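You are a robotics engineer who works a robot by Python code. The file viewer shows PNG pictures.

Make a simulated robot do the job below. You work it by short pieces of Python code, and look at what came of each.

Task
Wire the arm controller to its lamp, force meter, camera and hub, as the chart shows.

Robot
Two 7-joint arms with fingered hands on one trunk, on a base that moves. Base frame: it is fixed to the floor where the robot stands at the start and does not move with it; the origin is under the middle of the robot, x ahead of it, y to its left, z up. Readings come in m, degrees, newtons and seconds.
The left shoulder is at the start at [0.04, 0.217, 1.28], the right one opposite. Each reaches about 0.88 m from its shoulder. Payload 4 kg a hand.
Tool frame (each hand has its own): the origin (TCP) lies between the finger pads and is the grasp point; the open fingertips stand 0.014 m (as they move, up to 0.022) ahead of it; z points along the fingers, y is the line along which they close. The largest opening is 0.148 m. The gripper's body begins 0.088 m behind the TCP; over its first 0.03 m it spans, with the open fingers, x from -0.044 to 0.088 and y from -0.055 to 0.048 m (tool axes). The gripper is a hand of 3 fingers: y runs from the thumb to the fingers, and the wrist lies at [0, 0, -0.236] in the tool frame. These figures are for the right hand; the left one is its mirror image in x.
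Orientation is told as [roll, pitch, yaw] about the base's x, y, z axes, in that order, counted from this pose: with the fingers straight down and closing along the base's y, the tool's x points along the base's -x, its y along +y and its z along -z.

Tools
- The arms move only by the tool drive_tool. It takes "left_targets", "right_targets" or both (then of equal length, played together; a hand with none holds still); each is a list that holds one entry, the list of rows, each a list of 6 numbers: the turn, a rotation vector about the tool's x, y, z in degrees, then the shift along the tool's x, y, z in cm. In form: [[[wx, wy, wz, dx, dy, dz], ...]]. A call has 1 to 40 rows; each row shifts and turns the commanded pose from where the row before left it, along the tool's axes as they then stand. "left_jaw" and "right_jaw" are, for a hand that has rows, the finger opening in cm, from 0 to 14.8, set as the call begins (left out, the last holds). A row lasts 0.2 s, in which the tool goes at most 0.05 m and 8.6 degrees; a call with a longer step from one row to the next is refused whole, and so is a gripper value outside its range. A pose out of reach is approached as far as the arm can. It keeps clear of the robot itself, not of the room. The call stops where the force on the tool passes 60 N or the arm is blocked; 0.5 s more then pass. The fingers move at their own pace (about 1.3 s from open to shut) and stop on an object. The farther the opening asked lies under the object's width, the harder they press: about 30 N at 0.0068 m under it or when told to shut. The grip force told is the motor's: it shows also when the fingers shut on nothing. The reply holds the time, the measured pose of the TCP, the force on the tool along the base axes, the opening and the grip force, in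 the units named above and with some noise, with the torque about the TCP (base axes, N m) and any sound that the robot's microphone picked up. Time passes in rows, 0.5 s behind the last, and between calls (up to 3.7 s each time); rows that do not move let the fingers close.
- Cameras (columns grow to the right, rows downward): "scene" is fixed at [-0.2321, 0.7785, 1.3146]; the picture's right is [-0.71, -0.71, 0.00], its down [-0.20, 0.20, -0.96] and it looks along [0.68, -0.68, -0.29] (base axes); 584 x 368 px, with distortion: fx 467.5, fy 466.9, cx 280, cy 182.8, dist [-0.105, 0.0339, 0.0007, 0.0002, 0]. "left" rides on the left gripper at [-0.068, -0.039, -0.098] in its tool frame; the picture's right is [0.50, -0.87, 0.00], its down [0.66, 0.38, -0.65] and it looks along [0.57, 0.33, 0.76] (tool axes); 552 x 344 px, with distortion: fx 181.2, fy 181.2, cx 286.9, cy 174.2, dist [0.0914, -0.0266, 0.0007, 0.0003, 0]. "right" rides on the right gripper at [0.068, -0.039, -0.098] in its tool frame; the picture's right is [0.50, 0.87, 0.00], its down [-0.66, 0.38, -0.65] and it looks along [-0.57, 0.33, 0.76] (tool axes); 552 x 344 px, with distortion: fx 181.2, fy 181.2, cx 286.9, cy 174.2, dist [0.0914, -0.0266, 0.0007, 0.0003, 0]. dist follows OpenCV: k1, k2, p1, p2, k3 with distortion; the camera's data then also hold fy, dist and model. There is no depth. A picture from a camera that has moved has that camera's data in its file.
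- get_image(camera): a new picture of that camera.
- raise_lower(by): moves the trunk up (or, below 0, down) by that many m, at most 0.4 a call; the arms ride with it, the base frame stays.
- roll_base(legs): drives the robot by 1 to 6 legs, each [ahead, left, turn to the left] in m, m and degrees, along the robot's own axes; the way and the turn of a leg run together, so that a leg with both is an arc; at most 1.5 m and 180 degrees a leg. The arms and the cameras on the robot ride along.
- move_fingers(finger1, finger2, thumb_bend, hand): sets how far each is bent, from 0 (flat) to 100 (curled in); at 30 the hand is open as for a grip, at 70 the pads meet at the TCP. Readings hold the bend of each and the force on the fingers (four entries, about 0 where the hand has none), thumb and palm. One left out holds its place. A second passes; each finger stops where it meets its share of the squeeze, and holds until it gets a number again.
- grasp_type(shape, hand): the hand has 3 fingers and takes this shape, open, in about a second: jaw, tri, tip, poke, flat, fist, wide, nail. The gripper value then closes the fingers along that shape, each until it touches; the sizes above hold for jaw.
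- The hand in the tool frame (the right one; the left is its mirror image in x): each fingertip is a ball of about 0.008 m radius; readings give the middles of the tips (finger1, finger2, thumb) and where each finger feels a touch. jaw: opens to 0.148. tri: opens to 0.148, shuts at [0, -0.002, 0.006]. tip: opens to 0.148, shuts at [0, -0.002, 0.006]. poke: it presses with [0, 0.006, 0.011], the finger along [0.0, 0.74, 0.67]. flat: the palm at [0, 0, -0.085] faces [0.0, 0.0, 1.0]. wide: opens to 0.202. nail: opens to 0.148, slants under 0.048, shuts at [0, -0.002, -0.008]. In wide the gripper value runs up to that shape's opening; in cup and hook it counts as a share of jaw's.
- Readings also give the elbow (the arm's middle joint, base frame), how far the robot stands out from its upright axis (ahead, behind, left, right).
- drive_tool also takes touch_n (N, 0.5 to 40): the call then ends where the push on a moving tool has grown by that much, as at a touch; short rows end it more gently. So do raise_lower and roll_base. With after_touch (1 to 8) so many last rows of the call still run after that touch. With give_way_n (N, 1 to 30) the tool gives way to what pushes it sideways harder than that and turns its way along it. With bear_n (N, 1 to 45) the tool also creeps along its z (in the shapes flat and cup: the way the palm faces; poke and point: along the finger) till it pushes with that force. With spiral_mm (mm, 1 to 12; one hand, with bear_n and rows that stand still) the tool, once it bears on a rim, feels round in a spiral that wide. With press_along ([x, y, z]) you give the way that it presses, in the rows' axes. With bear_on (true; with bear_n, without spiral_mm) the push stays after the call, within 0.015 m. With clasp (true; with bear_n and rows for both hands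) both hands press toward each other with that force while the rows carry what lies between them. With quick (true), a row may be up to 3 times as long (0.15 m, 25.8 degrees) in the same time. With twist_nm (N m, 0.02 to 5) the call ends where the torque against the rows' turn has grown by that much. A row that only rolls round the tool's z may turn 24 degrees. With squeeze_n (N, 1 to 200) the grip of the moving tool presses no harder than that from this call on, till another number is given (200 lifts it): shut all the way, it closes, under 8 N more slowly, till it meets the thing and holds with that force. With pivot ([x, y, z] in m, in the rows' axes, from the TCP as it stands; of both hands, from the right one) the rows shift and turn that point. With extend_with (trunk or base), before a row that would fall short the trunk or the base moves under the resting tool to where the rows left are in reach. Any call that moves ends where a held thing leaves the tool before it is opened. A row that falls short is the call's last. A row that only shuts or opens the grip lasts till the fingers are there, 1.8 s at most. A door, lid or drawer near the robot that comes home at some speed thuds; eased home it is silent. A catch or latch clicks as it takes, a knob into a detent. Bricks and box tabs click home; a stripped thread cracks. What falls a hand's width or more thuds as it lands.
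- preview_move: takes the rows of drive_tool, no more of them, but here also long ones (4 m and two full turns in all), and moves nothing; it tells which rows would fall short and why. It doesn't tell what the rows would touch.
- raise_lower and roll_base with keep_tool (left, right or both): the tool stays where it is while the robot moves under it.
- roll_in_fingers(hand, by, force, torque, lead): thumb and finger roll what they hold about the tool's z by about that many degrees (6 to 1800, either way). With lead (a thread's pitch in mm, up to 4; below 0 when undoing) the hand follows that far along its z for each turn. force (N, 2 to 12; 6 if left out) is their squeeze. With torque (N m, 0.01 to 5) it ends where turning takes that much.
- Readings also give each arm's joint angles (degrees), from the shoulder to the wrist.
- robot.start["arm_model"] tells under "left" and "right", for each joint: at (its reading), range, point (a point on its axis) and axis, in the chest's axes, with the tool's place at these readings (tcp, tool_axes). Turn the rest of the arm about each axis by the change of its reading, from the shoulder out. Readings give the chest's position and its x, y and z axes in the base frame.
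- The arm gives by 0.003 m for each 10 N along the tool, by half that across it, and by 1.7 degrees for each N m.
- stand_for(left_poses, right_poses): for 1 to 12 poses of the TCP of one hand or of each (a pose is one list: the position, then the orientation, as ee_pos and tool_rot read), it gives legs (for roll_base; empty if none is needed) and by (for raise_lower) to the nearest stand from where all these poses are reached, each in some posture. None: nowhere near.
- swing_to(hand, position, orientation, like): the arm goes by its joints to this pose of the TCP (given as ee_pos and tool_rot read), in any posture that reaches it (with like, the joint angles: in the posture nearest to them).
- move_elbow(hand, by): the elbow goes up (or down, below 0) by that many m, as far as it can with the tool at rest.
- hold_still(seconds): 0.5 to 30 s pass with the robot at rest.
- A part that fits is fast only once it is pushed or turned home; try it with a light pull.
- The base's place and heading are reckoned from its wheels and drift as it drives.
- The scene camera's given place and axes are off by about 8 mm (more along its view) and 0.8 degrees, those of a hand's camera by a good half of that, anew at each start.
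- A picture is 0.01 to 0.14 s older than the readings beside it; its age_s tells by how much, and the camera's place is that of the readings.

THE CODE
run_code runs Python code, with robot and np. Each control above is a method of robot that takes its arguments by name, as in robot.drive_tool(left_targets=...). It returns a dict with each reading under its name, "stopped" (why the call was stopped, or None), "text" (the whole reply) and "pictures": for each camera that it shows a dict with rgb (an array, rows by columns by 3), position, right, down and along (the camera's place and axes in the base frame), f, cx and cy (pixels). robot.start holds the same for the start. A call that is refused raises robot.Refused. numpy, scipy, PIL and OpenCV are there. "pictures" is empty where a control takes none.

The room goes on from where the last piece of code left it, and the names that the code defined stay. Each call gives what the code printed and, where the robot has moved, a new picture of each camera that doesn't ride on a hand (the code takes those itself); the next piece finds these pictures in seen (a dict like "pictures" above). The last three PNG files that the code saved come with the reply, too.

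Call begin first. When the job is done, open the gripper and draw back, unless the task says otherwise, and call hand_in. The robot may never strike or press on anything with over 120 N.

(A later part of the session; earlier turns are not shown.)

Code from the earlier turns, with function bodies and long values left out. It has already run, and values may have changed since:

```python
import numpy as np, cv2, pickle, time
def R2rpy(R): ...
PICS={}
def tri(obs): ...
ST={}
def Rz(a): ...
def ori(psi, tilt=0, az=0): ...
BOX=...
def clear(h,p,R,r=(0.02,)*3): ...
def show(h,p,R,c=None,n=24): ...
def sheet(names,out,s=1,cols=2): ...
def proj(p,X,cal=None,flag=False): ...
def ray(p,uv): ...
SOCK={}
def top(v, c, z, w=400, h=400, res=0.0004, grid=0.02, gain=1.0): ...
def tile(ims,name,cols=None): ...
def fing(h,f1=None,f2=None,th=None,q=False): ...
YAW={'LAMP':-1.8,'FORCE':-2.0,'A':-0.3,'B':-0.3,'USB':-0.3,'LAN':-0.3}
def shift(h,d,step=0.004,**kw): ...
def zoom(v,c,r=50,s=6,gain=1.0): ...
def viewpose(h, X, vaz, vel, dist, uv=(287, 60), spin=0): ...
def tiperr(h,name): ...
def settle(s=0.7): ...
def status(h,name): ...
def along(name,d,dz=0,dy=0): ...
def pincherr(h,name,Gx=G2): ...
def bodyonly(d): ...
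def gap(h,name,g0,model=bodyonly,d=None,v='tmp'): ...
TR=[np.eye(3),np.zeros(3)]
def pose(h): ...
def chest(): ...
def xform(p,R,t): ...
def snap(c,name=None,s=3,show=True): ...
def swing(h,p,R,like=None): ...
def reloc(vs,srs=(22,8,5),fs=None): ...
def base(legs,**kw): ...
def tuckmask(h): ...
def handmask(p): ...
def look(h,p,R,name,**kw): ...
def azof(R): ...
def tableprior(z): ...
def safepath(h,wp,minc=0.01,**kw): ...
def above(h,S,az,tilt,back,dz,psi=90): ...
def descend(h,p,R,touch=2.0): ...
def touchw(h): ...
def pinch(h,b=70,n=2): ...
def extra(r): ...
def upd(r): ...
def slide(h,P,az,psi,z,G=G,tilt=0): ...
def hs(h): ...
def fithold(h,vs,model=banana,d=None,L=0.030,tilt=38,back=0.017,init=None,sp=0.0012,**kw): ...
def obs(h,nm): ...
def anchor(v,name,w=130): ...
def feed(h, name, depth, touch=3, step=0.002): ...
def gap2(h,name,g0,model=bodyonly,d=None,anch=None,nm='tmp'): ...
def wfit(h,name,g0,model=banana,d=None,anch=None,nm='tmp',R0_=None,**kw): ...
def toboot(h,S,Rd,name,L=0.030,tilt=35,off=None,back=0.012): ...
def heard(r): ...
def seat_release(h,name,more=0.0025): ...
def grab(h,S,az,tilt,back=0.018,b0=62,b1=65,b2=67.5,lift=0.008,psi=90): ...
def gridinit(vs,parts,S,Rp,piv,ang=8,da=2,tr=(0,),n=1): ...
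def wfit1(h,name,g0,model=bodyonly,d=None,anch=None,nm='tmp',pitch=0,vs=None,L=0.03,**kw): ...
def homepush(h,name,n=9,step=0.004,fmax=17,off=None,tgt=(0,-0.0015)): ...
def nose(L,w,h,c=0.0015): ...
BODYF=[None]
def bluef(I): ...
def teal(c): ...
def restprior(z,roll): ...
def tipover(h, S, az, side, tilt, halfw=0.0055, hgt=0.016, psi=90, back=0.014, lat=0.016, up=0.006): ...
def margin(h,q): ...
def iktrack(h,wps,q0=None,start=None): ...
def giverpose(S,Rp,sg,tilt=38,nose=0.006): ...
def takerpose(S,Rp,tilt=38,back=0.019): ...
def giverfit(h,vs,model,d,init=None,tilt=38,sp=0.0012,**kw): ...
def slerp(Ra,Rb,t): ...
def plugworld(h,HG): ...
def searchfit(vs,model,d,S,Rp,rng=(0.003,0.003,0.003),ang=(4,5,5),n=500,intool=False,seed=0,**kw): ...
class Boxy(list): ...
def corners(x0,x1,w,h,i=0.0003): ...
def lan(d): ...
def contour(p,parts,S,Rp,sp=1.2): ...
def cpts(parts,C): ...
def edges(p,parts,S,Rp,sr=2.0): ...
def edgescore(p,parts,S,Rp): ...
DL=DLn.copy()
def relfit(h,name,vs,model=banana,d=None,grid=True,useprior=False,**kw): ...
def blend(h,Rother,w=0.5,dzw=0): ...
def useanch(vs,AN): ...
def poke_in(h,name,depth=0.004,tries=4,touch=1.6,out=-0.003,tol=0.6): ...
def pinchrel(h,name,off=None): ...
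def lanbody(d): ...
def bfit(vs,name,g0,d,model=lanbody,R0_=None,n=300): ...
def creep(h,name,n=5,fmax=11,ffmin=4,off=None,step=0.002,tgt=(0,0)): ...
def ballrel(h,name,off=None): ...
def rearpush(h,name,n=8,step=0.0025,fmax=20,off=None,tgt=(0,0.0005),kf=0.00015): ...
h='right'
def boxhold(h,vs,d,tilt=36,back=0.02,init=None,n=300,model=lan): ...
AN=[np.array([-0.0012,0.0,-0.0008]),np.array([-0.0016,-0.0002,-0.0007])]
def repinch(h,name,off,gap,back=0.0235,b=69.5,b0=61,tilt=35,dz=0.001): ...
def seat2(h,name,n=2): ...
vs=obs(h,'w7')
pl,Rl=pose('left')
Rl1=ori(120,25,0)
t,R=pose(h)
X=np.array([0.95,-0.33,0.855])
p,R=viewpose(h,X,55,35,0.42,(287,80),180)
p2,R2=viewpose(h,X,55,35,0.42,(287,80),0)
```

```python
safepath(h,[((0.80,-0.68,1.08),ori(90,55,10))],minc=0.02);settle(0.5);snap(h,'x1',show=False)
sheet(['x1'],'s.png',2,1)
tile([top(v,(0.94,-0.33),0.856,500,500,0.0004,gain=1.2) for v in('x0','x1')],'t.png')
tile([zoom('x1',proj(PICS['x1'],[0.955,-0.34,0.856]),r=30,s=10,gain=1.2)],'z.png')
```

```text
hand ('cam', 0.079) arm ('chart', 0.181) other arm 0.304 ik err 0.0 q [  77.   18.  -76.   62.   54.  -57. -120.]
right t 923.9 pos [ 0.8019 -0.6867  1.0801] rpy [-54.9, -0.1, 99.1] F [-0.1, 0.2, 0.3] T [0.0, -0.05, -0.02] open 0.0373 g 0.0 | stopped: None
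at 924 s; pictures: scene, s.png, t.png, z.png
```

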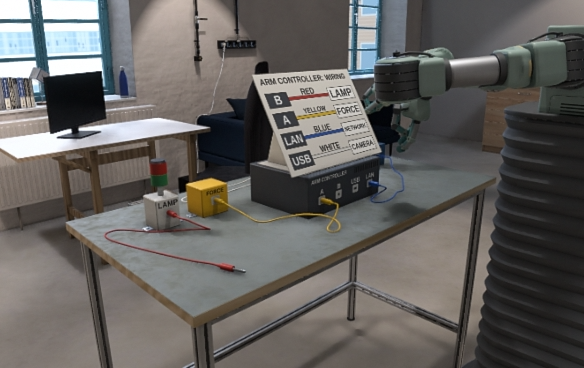

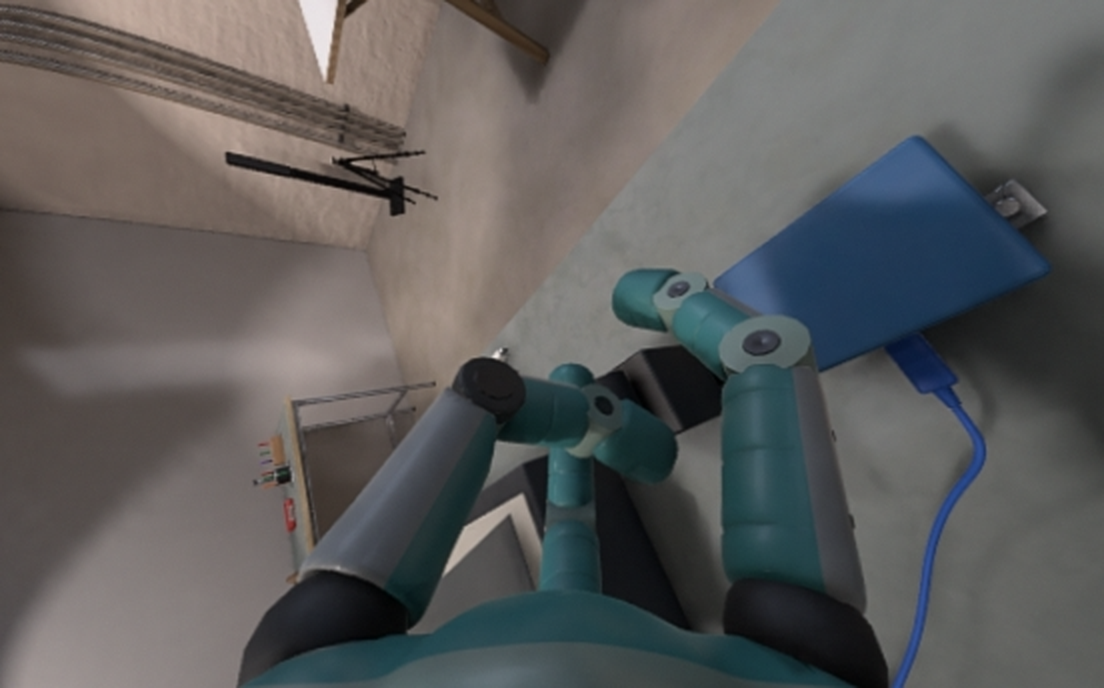

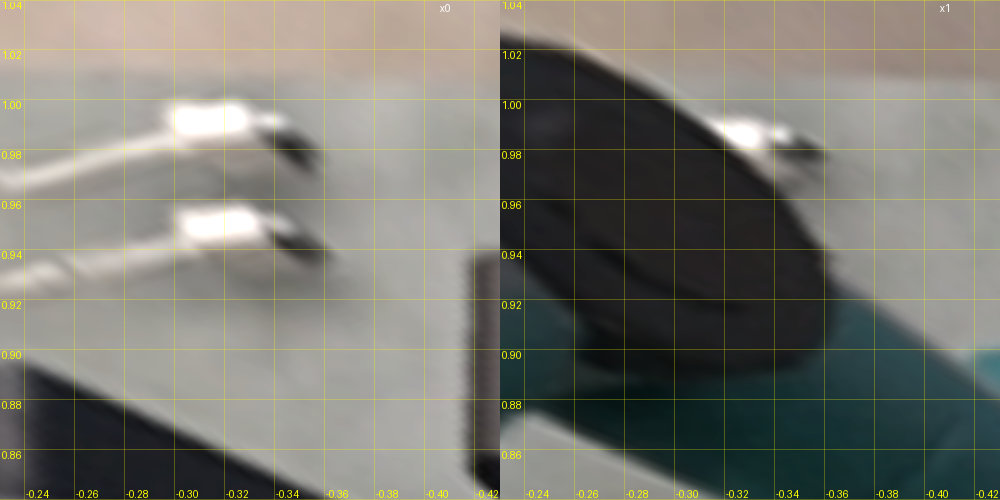

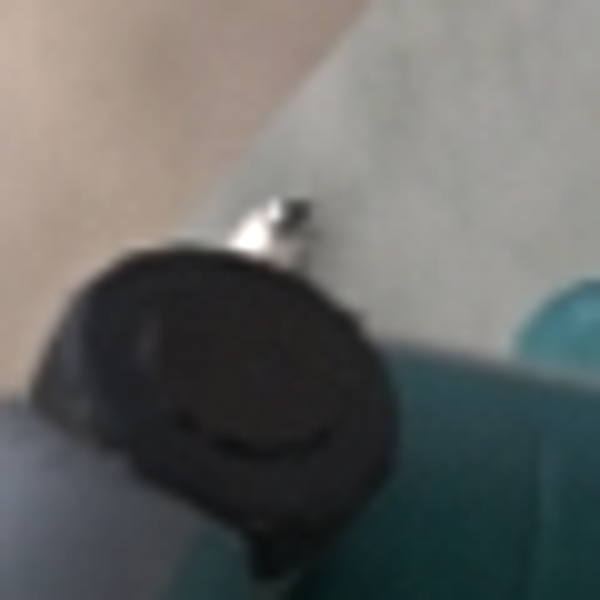

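```python
safepath(h,[((0.70,-0.85,1.15),ori(90,55,-20)),((0.65,-1.0,1.25),ori(60,65,-35))],minc=0.02);settle(0.5);snap(h,'f0',show=False)
safepath(h,[((0.45,-1.15,1.25),ori(60,65,-70))],minc=0.02);settle(0.5);snap(h,'f1',show=False)
sheet(['f0','f1'],'s.png',1.5)
tile([top(v,(1.2,-1.2),0.0,600,600,0.005,grid=0.2,gain=1.3) for v in('f0','f1')],'t.png')
```

```text
hand ('cam', 0.095) arm ('chart', 0.194) other arm 0.316 ik err 0.0 q [  79.   50.  -61.  103.   62. -117.  -43.]
right t 928.4 pos [ 0.6493 -1.0023  1.2505] rpy [-61.8, -26.8, 41.1] F [-0.5, -1.1, 0.8] T [0.02, -0.05, 0.01] open 0.0373 g 0.0 | stopped: None
hand ('hub', 0.371) arm ('table', 0.361) other arm 0.426 ik err 0.0004 q [ 104.   73.  -93.  120.  108. -164.   20.]
right t 931.4 pos [ 0.4479 -1.1511  1.2492] rpy [-61.5, -27.4, 6.4] F [0.0, -0.2, -0.1] T [0.02, 0.02, 0.0] open 0.0375 g 0.1 | stopped: None
at 932 s; pictures: scene, s.png, t.png
```

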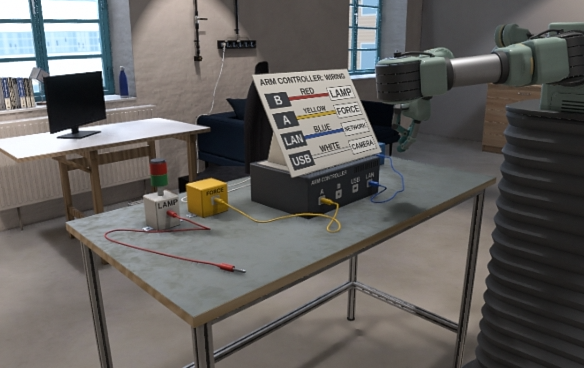

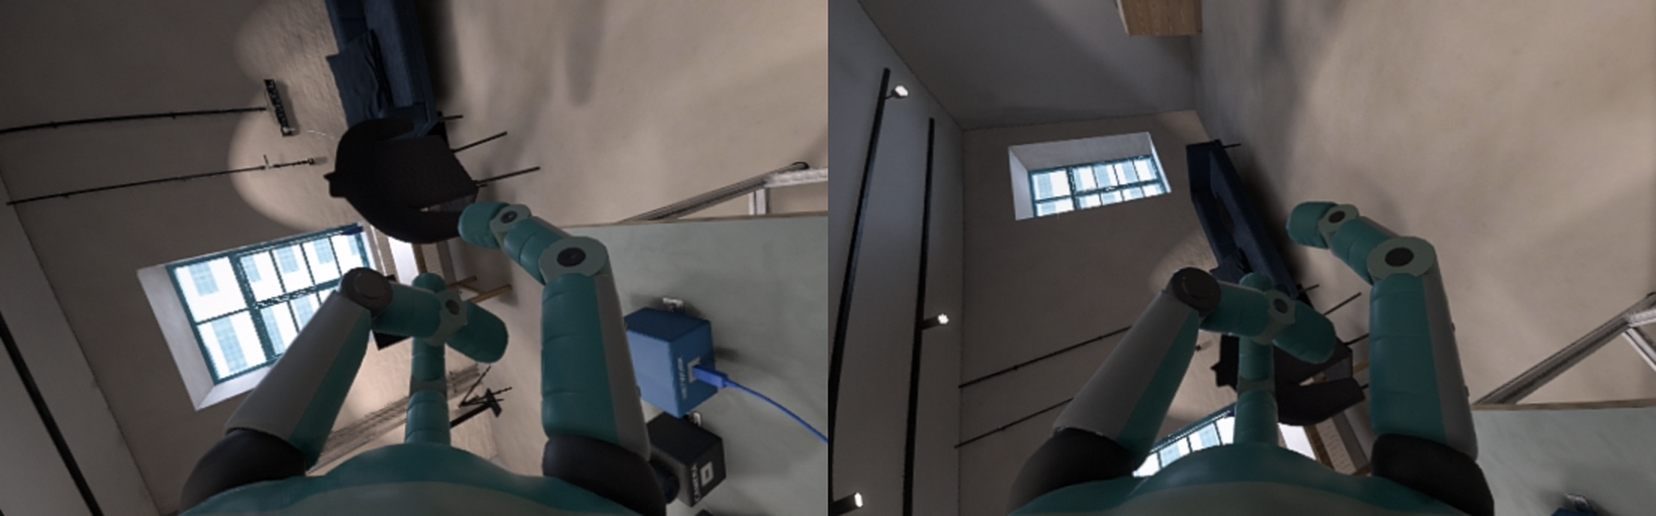

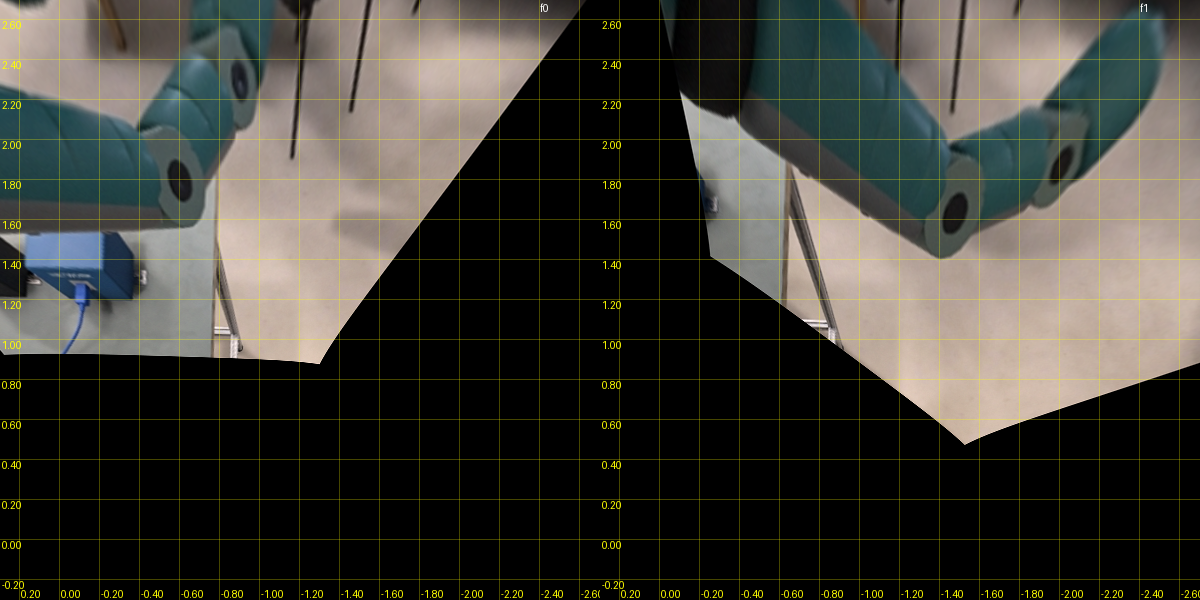

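```python
print(tri([(PICS['f0'],(327/1.5,178/1.5)),(PICS['f1'],((1212-828)/1.5,375/1.5))]))
safepath(h,[((0.36,-1.0,1.15),ori(90,30,-40))],minc=0.02);settle(0.5);snap(h,'f2',show=False)
safepath(h,[((0.40,-0.80,1.08),ori(90,25,0))],minc=0.02)
safepath('left',[((0.40,-0.36,1.08),ori(90,25,0))],minc=0.02)
for a in('left','right'):
    r=upd(robot.move_elbow(hand=a,by=-0.10));print(ST[a+'_elbow'],ST[a+'_joint angles'])
print(ST['stands out'])
sheet(['f2'],'s.png',1.5,1)
tile([top(v,(0.3,-1.3),0.0,500,500,0.005,grid=0.2,gain=1.3) for v in('f2',)],'t.png')
```

```text
(array([ 1.7402, -1.2815,  1.2268]), array([0.0051, 0.0051]))
hand ('table', 0.285) arm ('table', 0.438) other arm 0.457 ik err 0.0001 q [  91.   81.  -74.  142.  122. -133.  -36.]
right t 934.6 pos [ 0.3589 -0.9979  1.1493] rpy [-30.0, 0.1, 49.4] F [0.3, 0.1, 0.2] T [-0.05, 0.01, -0.03] open 0.0375 g 0.1 | stopped: None
hand ('table', 0.211) arm ('table', 0.385) other arm 0.326 ik err 0.0219 q [  85.   55.  -83.  144.  104. -114.  -55.]
right hand would fall short: row 1 (row 1: joint 4 at its end (1 is at the shoulder); short by 0.192 m and 37.0 degrees; the last pose is in reach with the trunk moved by -0.05 m; with extend_with the robot looks for a place from which the rows are in reach)
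right fingertips at the last pose, as now bent (base frame): [[0.39, -0.825, 1.069], [0.39, -0.779, 1.069], [0.358, -0.802, 1.103]]
Traceback (most recent call last):
  File "code161", line 4, in <module>
    safepath(h,[((0.40,-0.80,1.08),ori(90,25,0))],minc=0.02)
    ~~~~~~~~^^^^^^^^^^^^^^^^^^^^^^^^^^^^^^^^^^^^^^^^^^^^^^^^
  File "code55", line 10, in safepath
    if c<minc or 'every row' not in r['text']: print(r['text']);raise Exception('unsafe path')
                                                                ^^^^^^^^^^^^^^^^^^^^^^^^^^^^^^
Exception: unsafe path
at 935 s; pictures: scene
```

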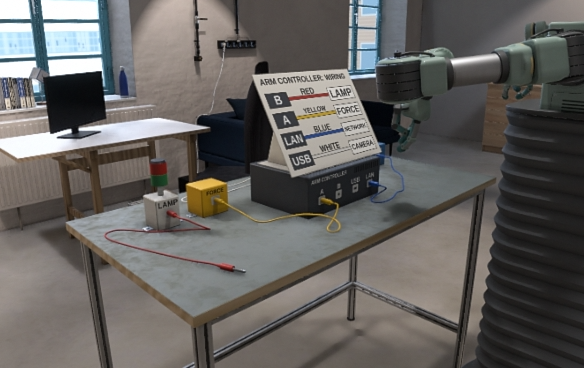

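```python
Xc=np.array([-0.2321,0.7785,1.3146]);hits=[]
for k,p in PICS.items():
    if p.get('cam')=='scene': continue
    for X in (Xc,Xc-[0,0,0.6]):
        try:
            uv,bad=proj(p,X,flag=True)
        except Exception as e: continue
        if not np.any(bad) and 20<uv[0]<532 and 20<uv[1]<324:
            m=p.get('mask');free=True if m is None else m[int(uv[1]),int(uv[0])]
            hits.append((k,X[2],uv.round(),free))
print(hits[:40])
```

```text
[('left0', np.float64(0.7146), array([248., 240.]), np.uint8(1)), ('g4_72', np.float64(0.7146), array([451., 201.]), True), ('g4_74', np.float64(0.7146), array([451., 201.]), True), ('g4_76', np.float64(0.7146), array([451., 201.]), True), ('b3', np.float64(0.7146), array([516.,  24.]), np.uint8(1)), ('t0b', np.float64(0.7146), array([185., 154.]), np.uint8(1)), ('t1b', np.float64(0.7146), array([184., 168.]), np.uint8(1)), ('t2b', np.float64(0.7146), array([184., 168.]), np.uint8(1))]
at 935 s; pictures: none, as the robot has not moved
```

```python
wp=[((0.42,-0.15,1.10),ori(90,30,60)),((0.36,0.05,1.15),ori(90,60,120))]
safepath('left',wp,minc=0.02);settle(0.5);snap('left','f3',show=False)
uv=proj(PICS['f3'],Xc);print(uv)
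sheet(['f3','f2'],'s.png',1.5)
```

```text
hand ('ctrl', 0.13) arm ('chart', 0.184) other arm 0.463 ik err 0.0 q [ 121.   62. -139.   95.  141. -163.   35.]
left t 940.3 pos [0.3651 0.05   1.1511] rpy [-59.9, 0.2, -150.1] F [0.0, 0.3, -0.4] T [0.01, -0.03, -0.04] open 0.037 g 0.0 | stopped: None
[425.4878 -64.9191]
at 941 s; pictures: scene, s.png
```

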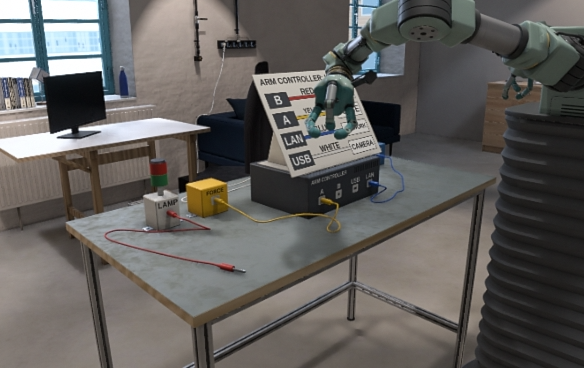

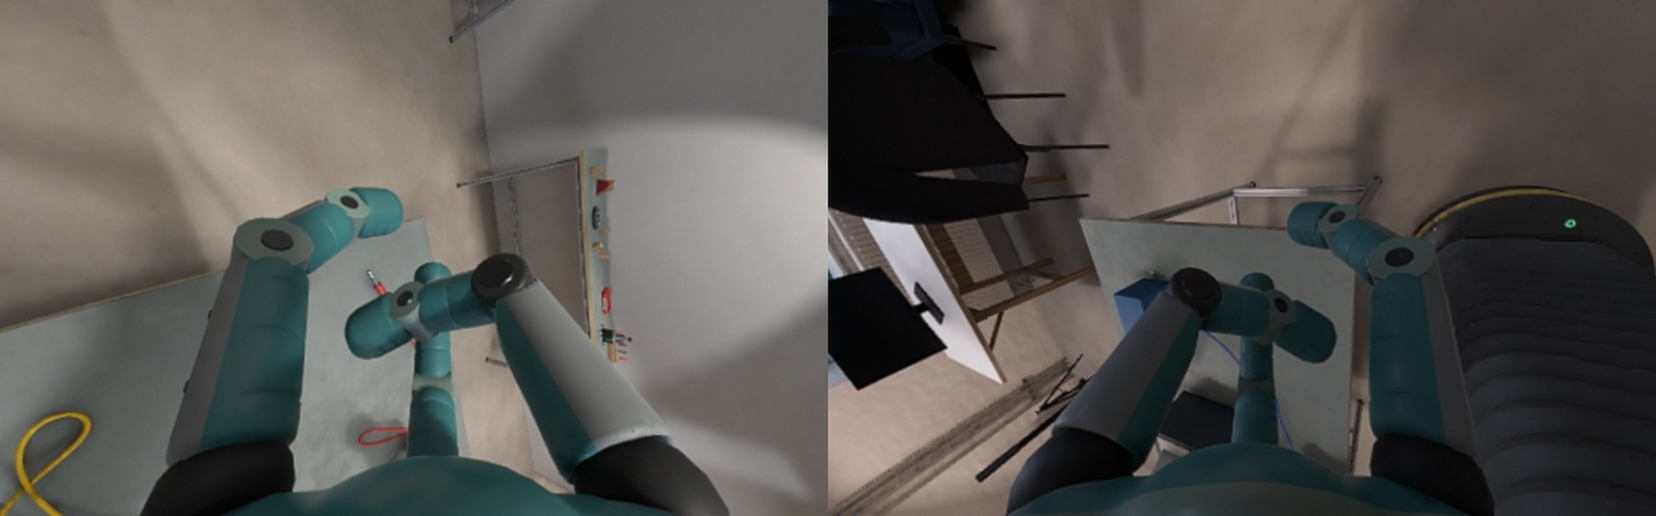

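```python
print(proj(PICS['f3'],[-0.23,0.78,0.0]))
safepath('left',[((0.42,-0.15,1.10),ori(90,30,60)),((0.45,-0.34,1.07),ori(110,20,0))],minc=0.02)
safepath('right',[((0.45,-0.84,1.07),ori(70,20,0))],minc=0.02)
print(ST['stands out'],ST['left_elbow'],ST['right_elbow'])
base([[0,0.95,0]])
base([[0,0.209,-30]])
print(chest()[0])
```

```text
[207.9161  51.4237]
hand ('ctrl', 0.133) arm ('chart', 0.198) other arm 0.473 ik err 0.0 q [  88.   55.  -85.  131.  106. -107.  -50.]
left t 946.1 pos [ 0.4511 -0.3408  1.0701] rpy [-18.7, 6.5, 108.4] F [0.1, 0.9, -0.1] T [-0.04, 0.01, 0.01] open 0.0371 g 0.1 | stopped: None
hand ('table', 0.2) arm ('table', 0.377) other arm 0.38 ik err 0.0 q [  86.   59.  -82.  130.  106. -107.  -56.]
right t 948.8 pos [ 0.4519 -0.842   1.0685] rpy [-18.8, -6.9, 70.9] F [0.4, 0.3, 0.5] T [0.01, -0.02, -0.04] open 0.0372 g 0.0 | stopped: None
[0.479, 0.276, 0.568, 0.583] [0.2744, -0.0736, 1.2741] [0.2449, -1.0944, 1.2668]
base [0.0135, 0.3679, -0.1] None [0.479, 0.276, 0.568, 0.582]
base [0.065, 0.5646, -30.1] None [0.479, 0.276, 0.567, 0.583]
[0.0629 0.5589 1.2786]
at 957 s; pictures: scene
```

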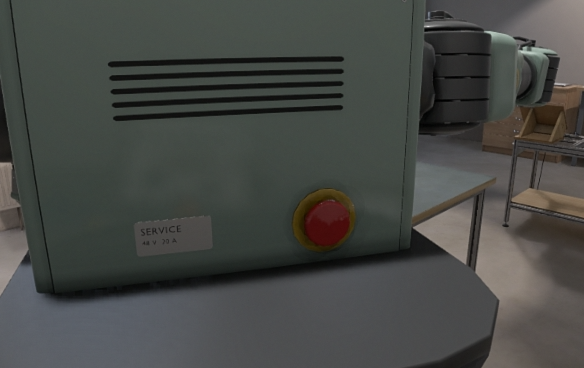

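```python
base([[0,0.43,-60]])
base([[0,0.61,0]])
snap('left','g0',show=False);snap('right','g1',show=False);sheet(['g0','g1'],'s.png',1.5)
tile([top(v,(1.3,0.3),0.0,500,500,0.005,grid=0.2,gain=1.3) for v in('g0','g1')],'t.png')
```

```text
base [0.4192, 0.7669, -90.6] None [0.479, 0.276, 0.568, 0.582]
base [1.018, 0.7599, -91.2] None [0.479, 0.276, 0.567, 0.583]
at 965 s; pictures: scene, s.png, t.png
```

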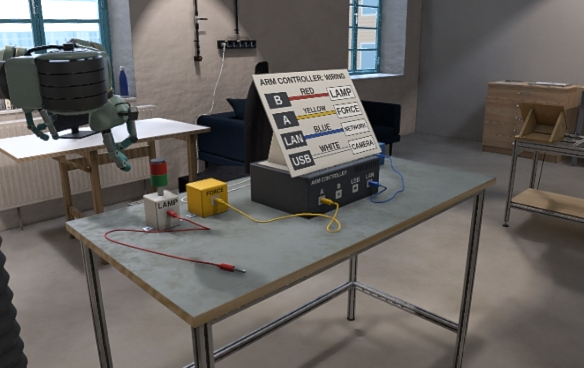

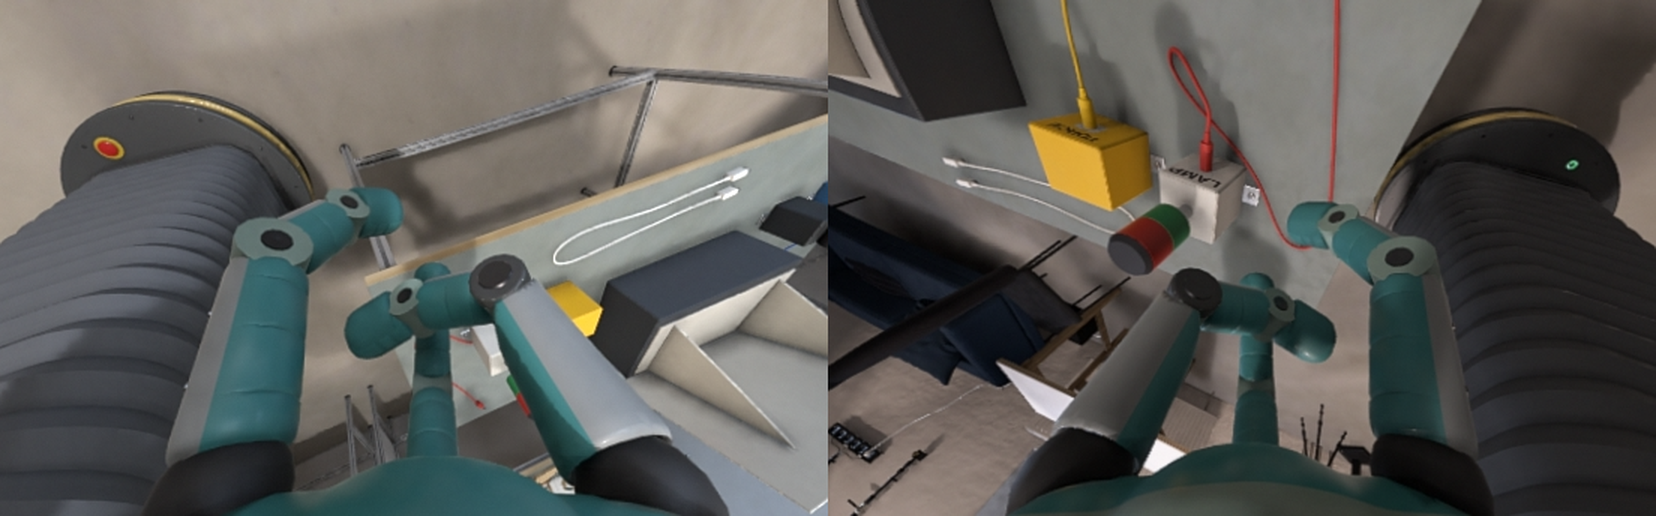

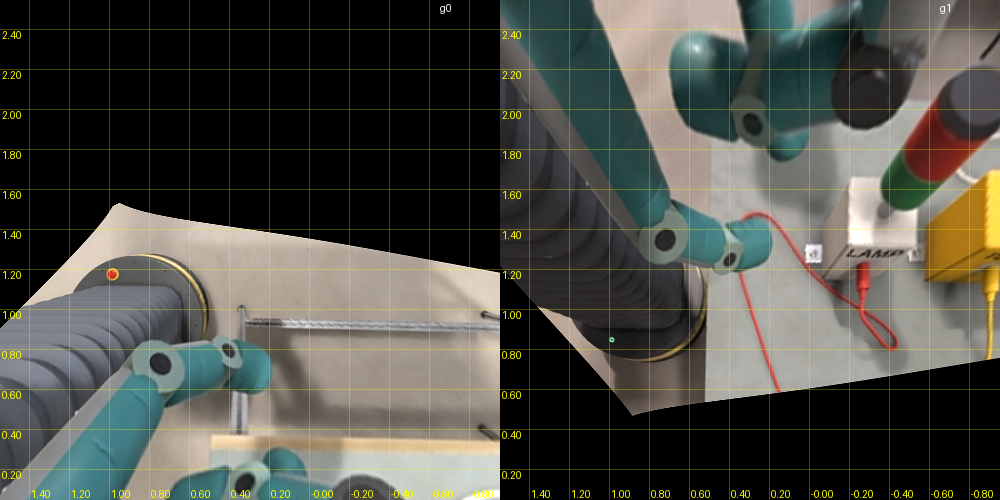

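```python
base([[0,0.61,-89]])
base([[0,0.72,0]])
print(chest(),ST['stands out'])
snap('left','g2',show=False);snap('right','g3',show=False);sheet(['g2','g3'],'s.png',1.5)
tile([top(v,(0.90,-0.3),0.853,600,400,0.001,grid=0.05,gain=1.1) for v in('g2','g3')],'t.png')
```

```text
base [1.3999, 0.3658, 179.9] None [0.479, 0.276, 0.568, 0.582]
  >> ['cut short: leg 1']
base [1.3962, -0.3518, 179.5] None [0.479, 0.276, 0.566, 0.584]
(array([ 1.3868, -0.3423,  1.2787]), array([[-1.    , -0.0046, -0.0039],
       [ 0.0045, -1.    ,  0.0013],
       [-0.0039,  0.0013,  1.    ]])) [0.479, 0.276, 0.566, 0.584]
at 974 s; pictures: scene, s.png, t.png
```

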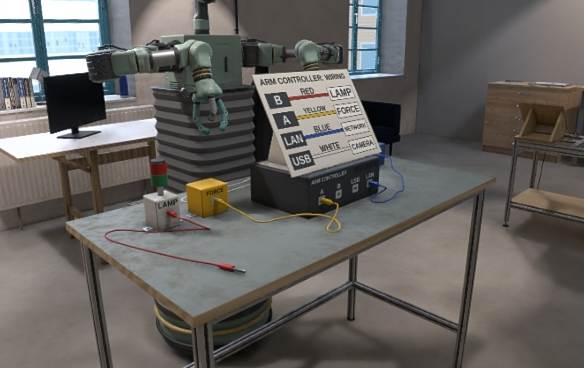

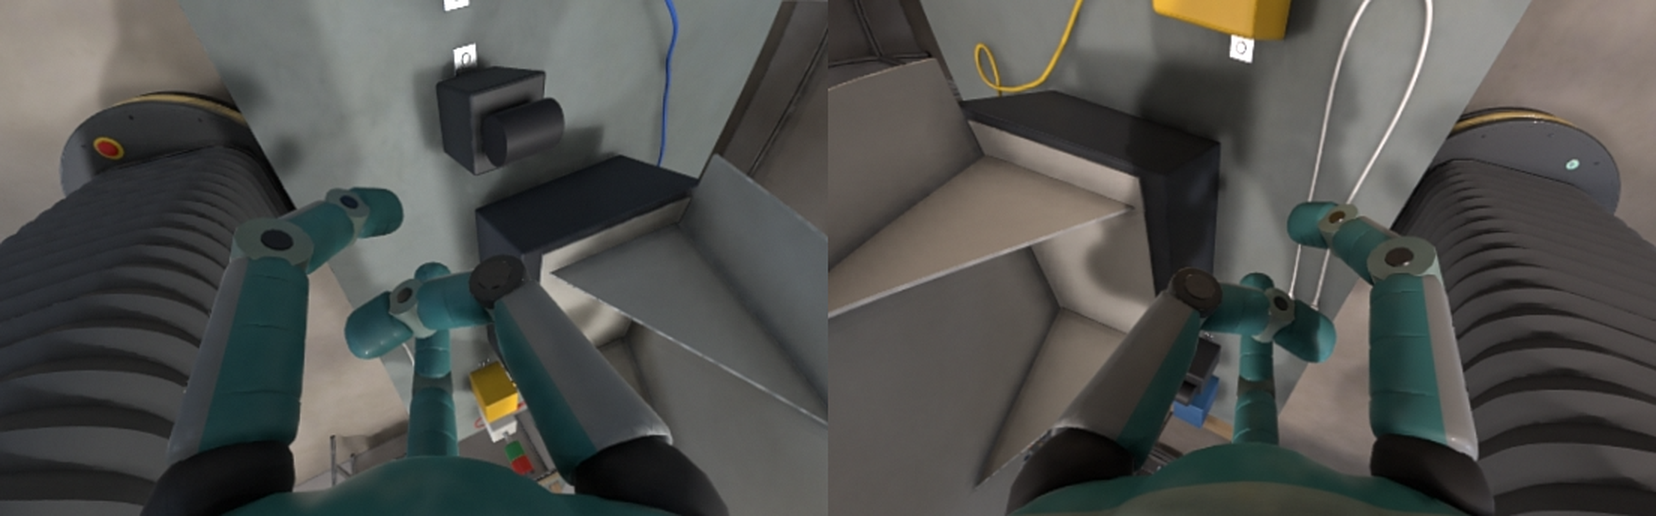

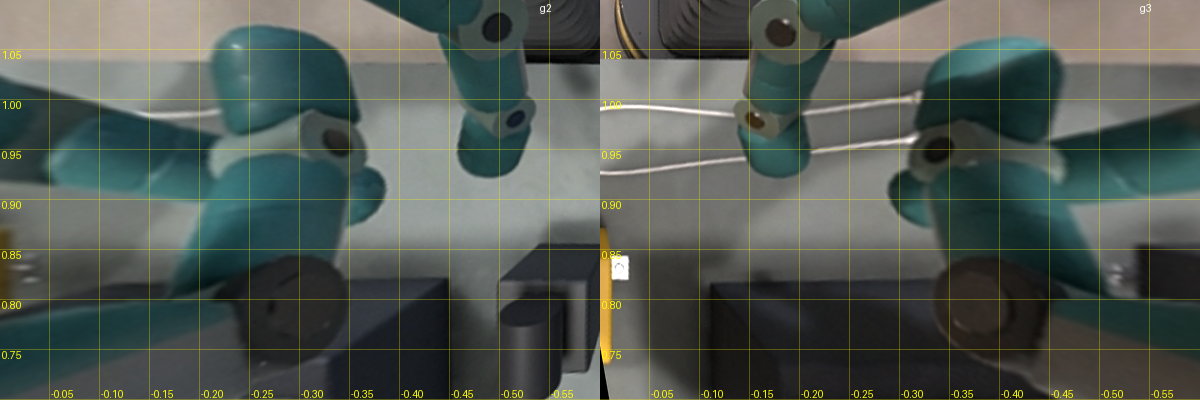

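```python
print(ST['text'][:600])
print([l for l in ST['text'].split('\n') if 'cut' in l or 'heard' in l or 'bump' in l])
def hit(v,uv,z):
    o,d=ray(PICS[v],uv);return o+d*(z-o[2])/d[2]
# mounting tabs (screws) as landmarks, seen now and earlier
tile([top(v,(0.80,-0.63),0.853,400,400,0.0005,grid=0.02,gain=1.2) for v in('g2','x0','f0')],'t.png')
tile([top(v,(0.82,-0.02),0.853,400,400,0.0005,grid=0.02,gain=1.2) for v in('g3','v0','v7')],'t2.png')
```

```text
time: 974.0
left_ee_pos: [0.9432, -0.5841, 1.0694]
left_tool_rot: [-18.7, 6.5, -71.6]
left_ft_force: [0.9, 0.2, 0.4]
left_wrist_torque: [-0.01, 0.04, 0.02]
left_opening: 0.0373
left_grasp_force: 0.0
left_shape: fingers
left_bend: [61.0, 61.0, 100.0]
left_finger forces: [0.0, 0.0, 0.0, 0.0, 0.1, 0.0]
left_fingertips: [[-0.0206, 0.012, 0.0057], [0.0223, 0.0115, 0.0047], [0.0003, 0.029, -0.0378]]
left_joint angles: [87.3, 55.7, -83.5, 132.4, 107.1, -108.8, -48.9]
left_elbow: [1.1225, -0.8503, 1.2723]
right_ee_pos: [0.9421, -0.0828, 1.0689]
right_tool_rot: [-18.8, -6.9, -109.1]
right_ft_force: [-0
[]
at 974 s; pictures: t.png, t2.png
```

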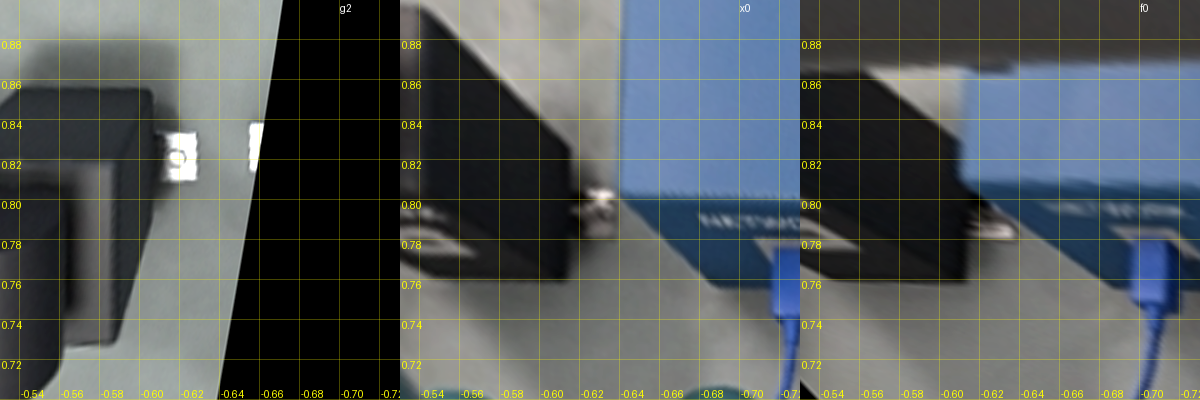

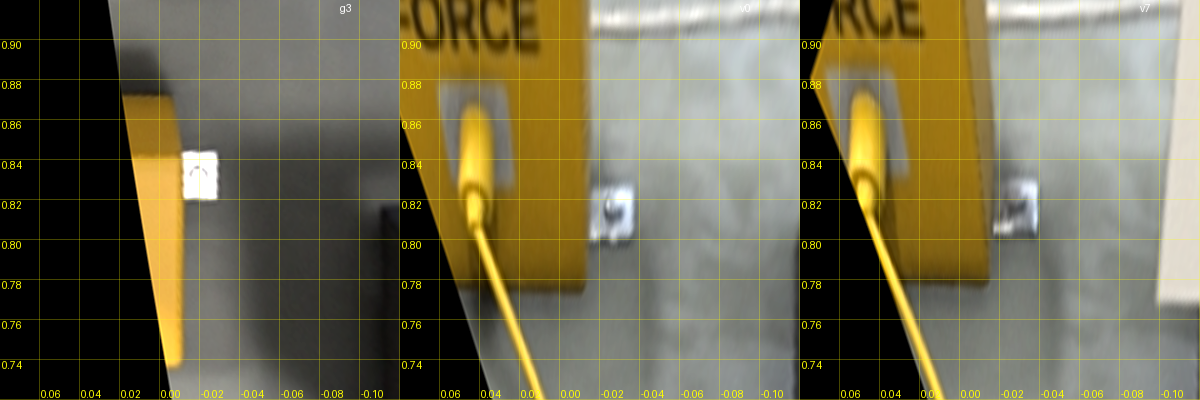

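```python
print({k:v for k,v in ST.items() if 'cut' in k or 'heard' in k})
def fixTR(now,true,vs=()):
    now=np.array(now,float);true=np.array(true,float);a=now-now.mean(0);b=true-true.mean(0)
    th=np.degrees(np.arctan2((a[:,0]*b[:,1]-a[:,1]*b[:,0]).sum(),(a*b).sum()));R=Rz(th);t=np.r_[true.mean(0),0]-R@np.r_[now.mean(0),0]
    for v in vs: xform(PICS[v],R,t)
    TR[1]=R@TR[1]+t;TR[0]=R@TR[0];print(th,t)
fixTR([(0.821,-0.620),(0.832,-0.020)],[(0.792,-0.628),(0.812,-0.027)],['g2','g3'])
print(chest()[0])
tile([top(v,(0.82,-0.3),0.97,700,400,0.001,grid=0.05,gain=1.4) for v in('g2','g3')],'t.png')
```

```text
{'heard': 'snap', 'cut short': 'leg 1'}
-0.8556731896904285 [-0.0196  0.0048  0.    ]
[ 1.3619 -0.3582  1.2787]
at 974 s; pictures: t.png
```

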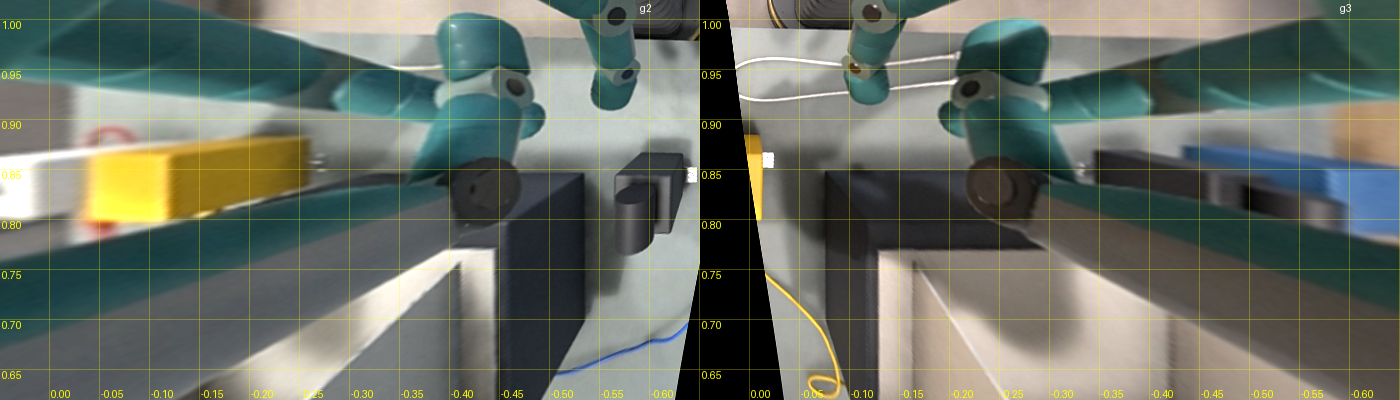

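```python
BOX['rib']=([0.66,-0.42,0.97],[0.765,-0.155,1.20]);BOX['table']=([0.385,-0.93,0.8],[1.012,0.375,0.85])
h='left'
safepath('right',[((0.95,0.05,1.07),pose('right')[1])],minc=0.02)
safepath(h,[((0.95,-0.45,1.02),ori(90,10,-140)),((0.94,-0.30,0.96),ori(90,10,-90))],minc=0.02);settle(0.5);snap(h,'k0',show=False)
look(h,(0.90,-0.32,0.93),ori(90,5,-90),'k1',q=True)
look(h,(0.93,-0.27,0.93),ori(90,5,-130),'k2',q=True)
print(ST[h+'_joint angles'])
sheet(['k0','k1','k2'],'s.png',1.5)
tile([top(v,(0.955,-0.33),0.858,400,400,0.0003,gain=1.0) for v in('k0','k1','k2')],'t.png')
```

```text
hand ('chart', 0.134) arm ('rib', 0.205) other arm 0.395 ik err 0.0 q [ 79.  81. -75. 125. 106. -95. -87.]
right t 976.1 pos [0.9756 0.0569 1.0702] rpy [-18.8, -6.9, -109.1] F [0.0, -0.1, -0.1] T [0.02, -0.01, 0.0] open 0.0376 g 0.1 | stopped: None
hand ('table', 0.094) arm ('rib', 0.115) other arm 0.205 ik err 0.0 q [  89.   -2. -106.   89.  121. -102.   34.]
left t 979.7 pos [ 0.9657 -0.2942  0.9618] rpy [-10.0, 0.1, 0.7] F [0.9, -0.6, 0.0] T [-0.03, 0.0, 0.0] open 0.0374 g 0.1 | stopped: None
[80.9, -1.4, -100.0, 88.9, 109.2, -101.6, -5.2]
at 984 s; pictures: scene, s.png, t.png
```

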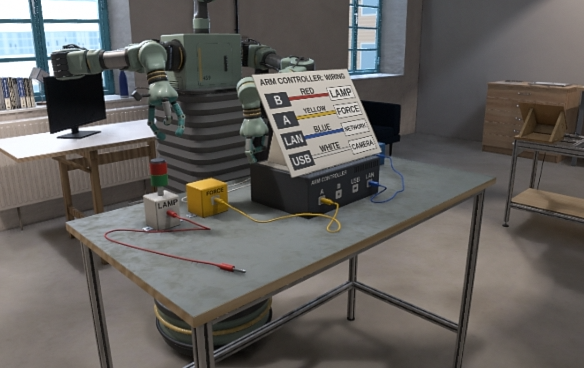

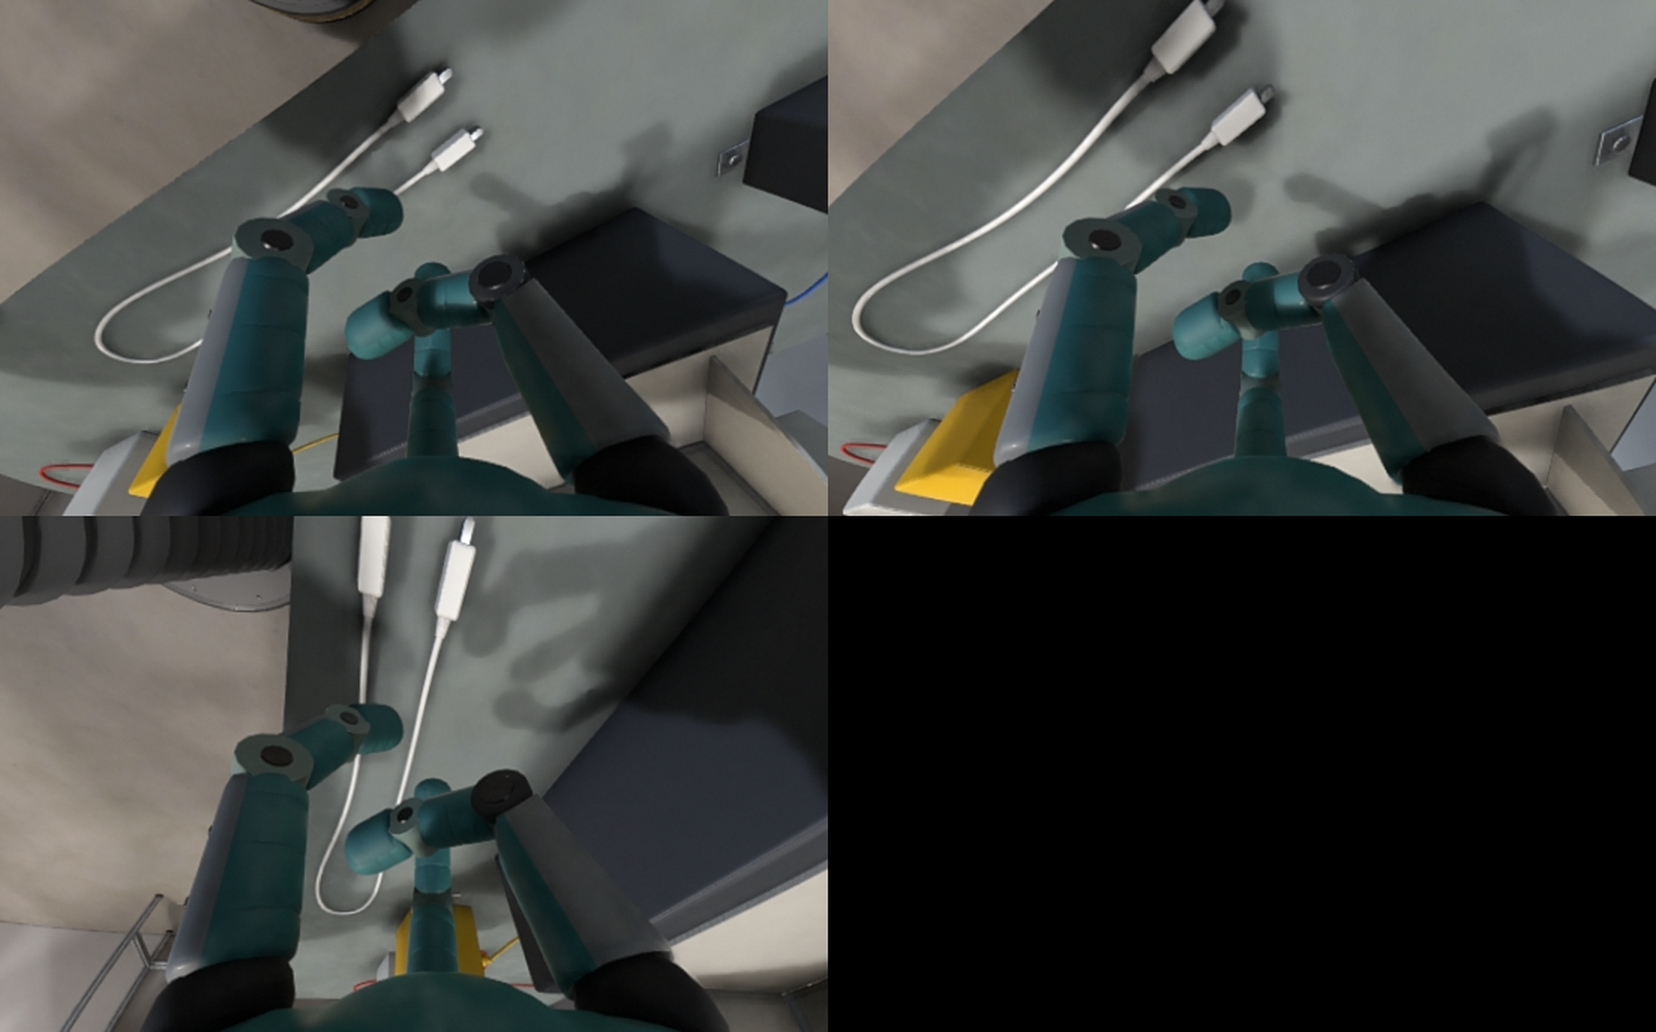

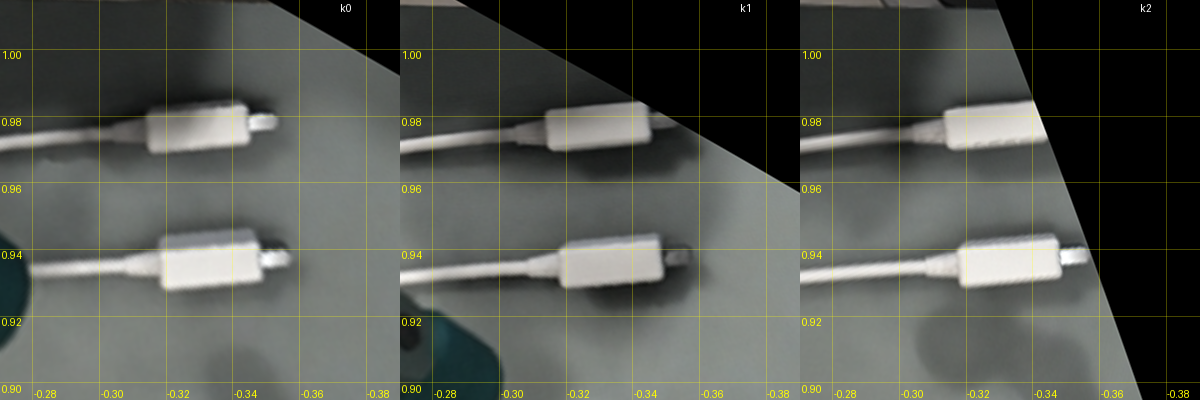

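```python
BODYF[0]=None
look(h,(0.93,-0.36,0.93),ori(90,5,-90),'k3',q=True)
look(h,(0.92,-0.42,0.925),ori(90,5,-50),'k4',q=True)
look(h,(0.90,-0.37,0.90),ori(90,0,-90),'k5',q=True)
print(ST[h+'_joint angles'])
sheet(['k3','k4','k5'],'s.png',1.5)
tile([zoom(v,proj(PICS[v],[0.94,-0.345,0.858]),r=32,s=7) for v in('k3','k4','k5')],'z.png')
```

```text
[79.8, 14.8, -102.1, 94.2, 105.5, -91.1, 20.3]
at 991 s; pictures: scene, s.png, z.png
```

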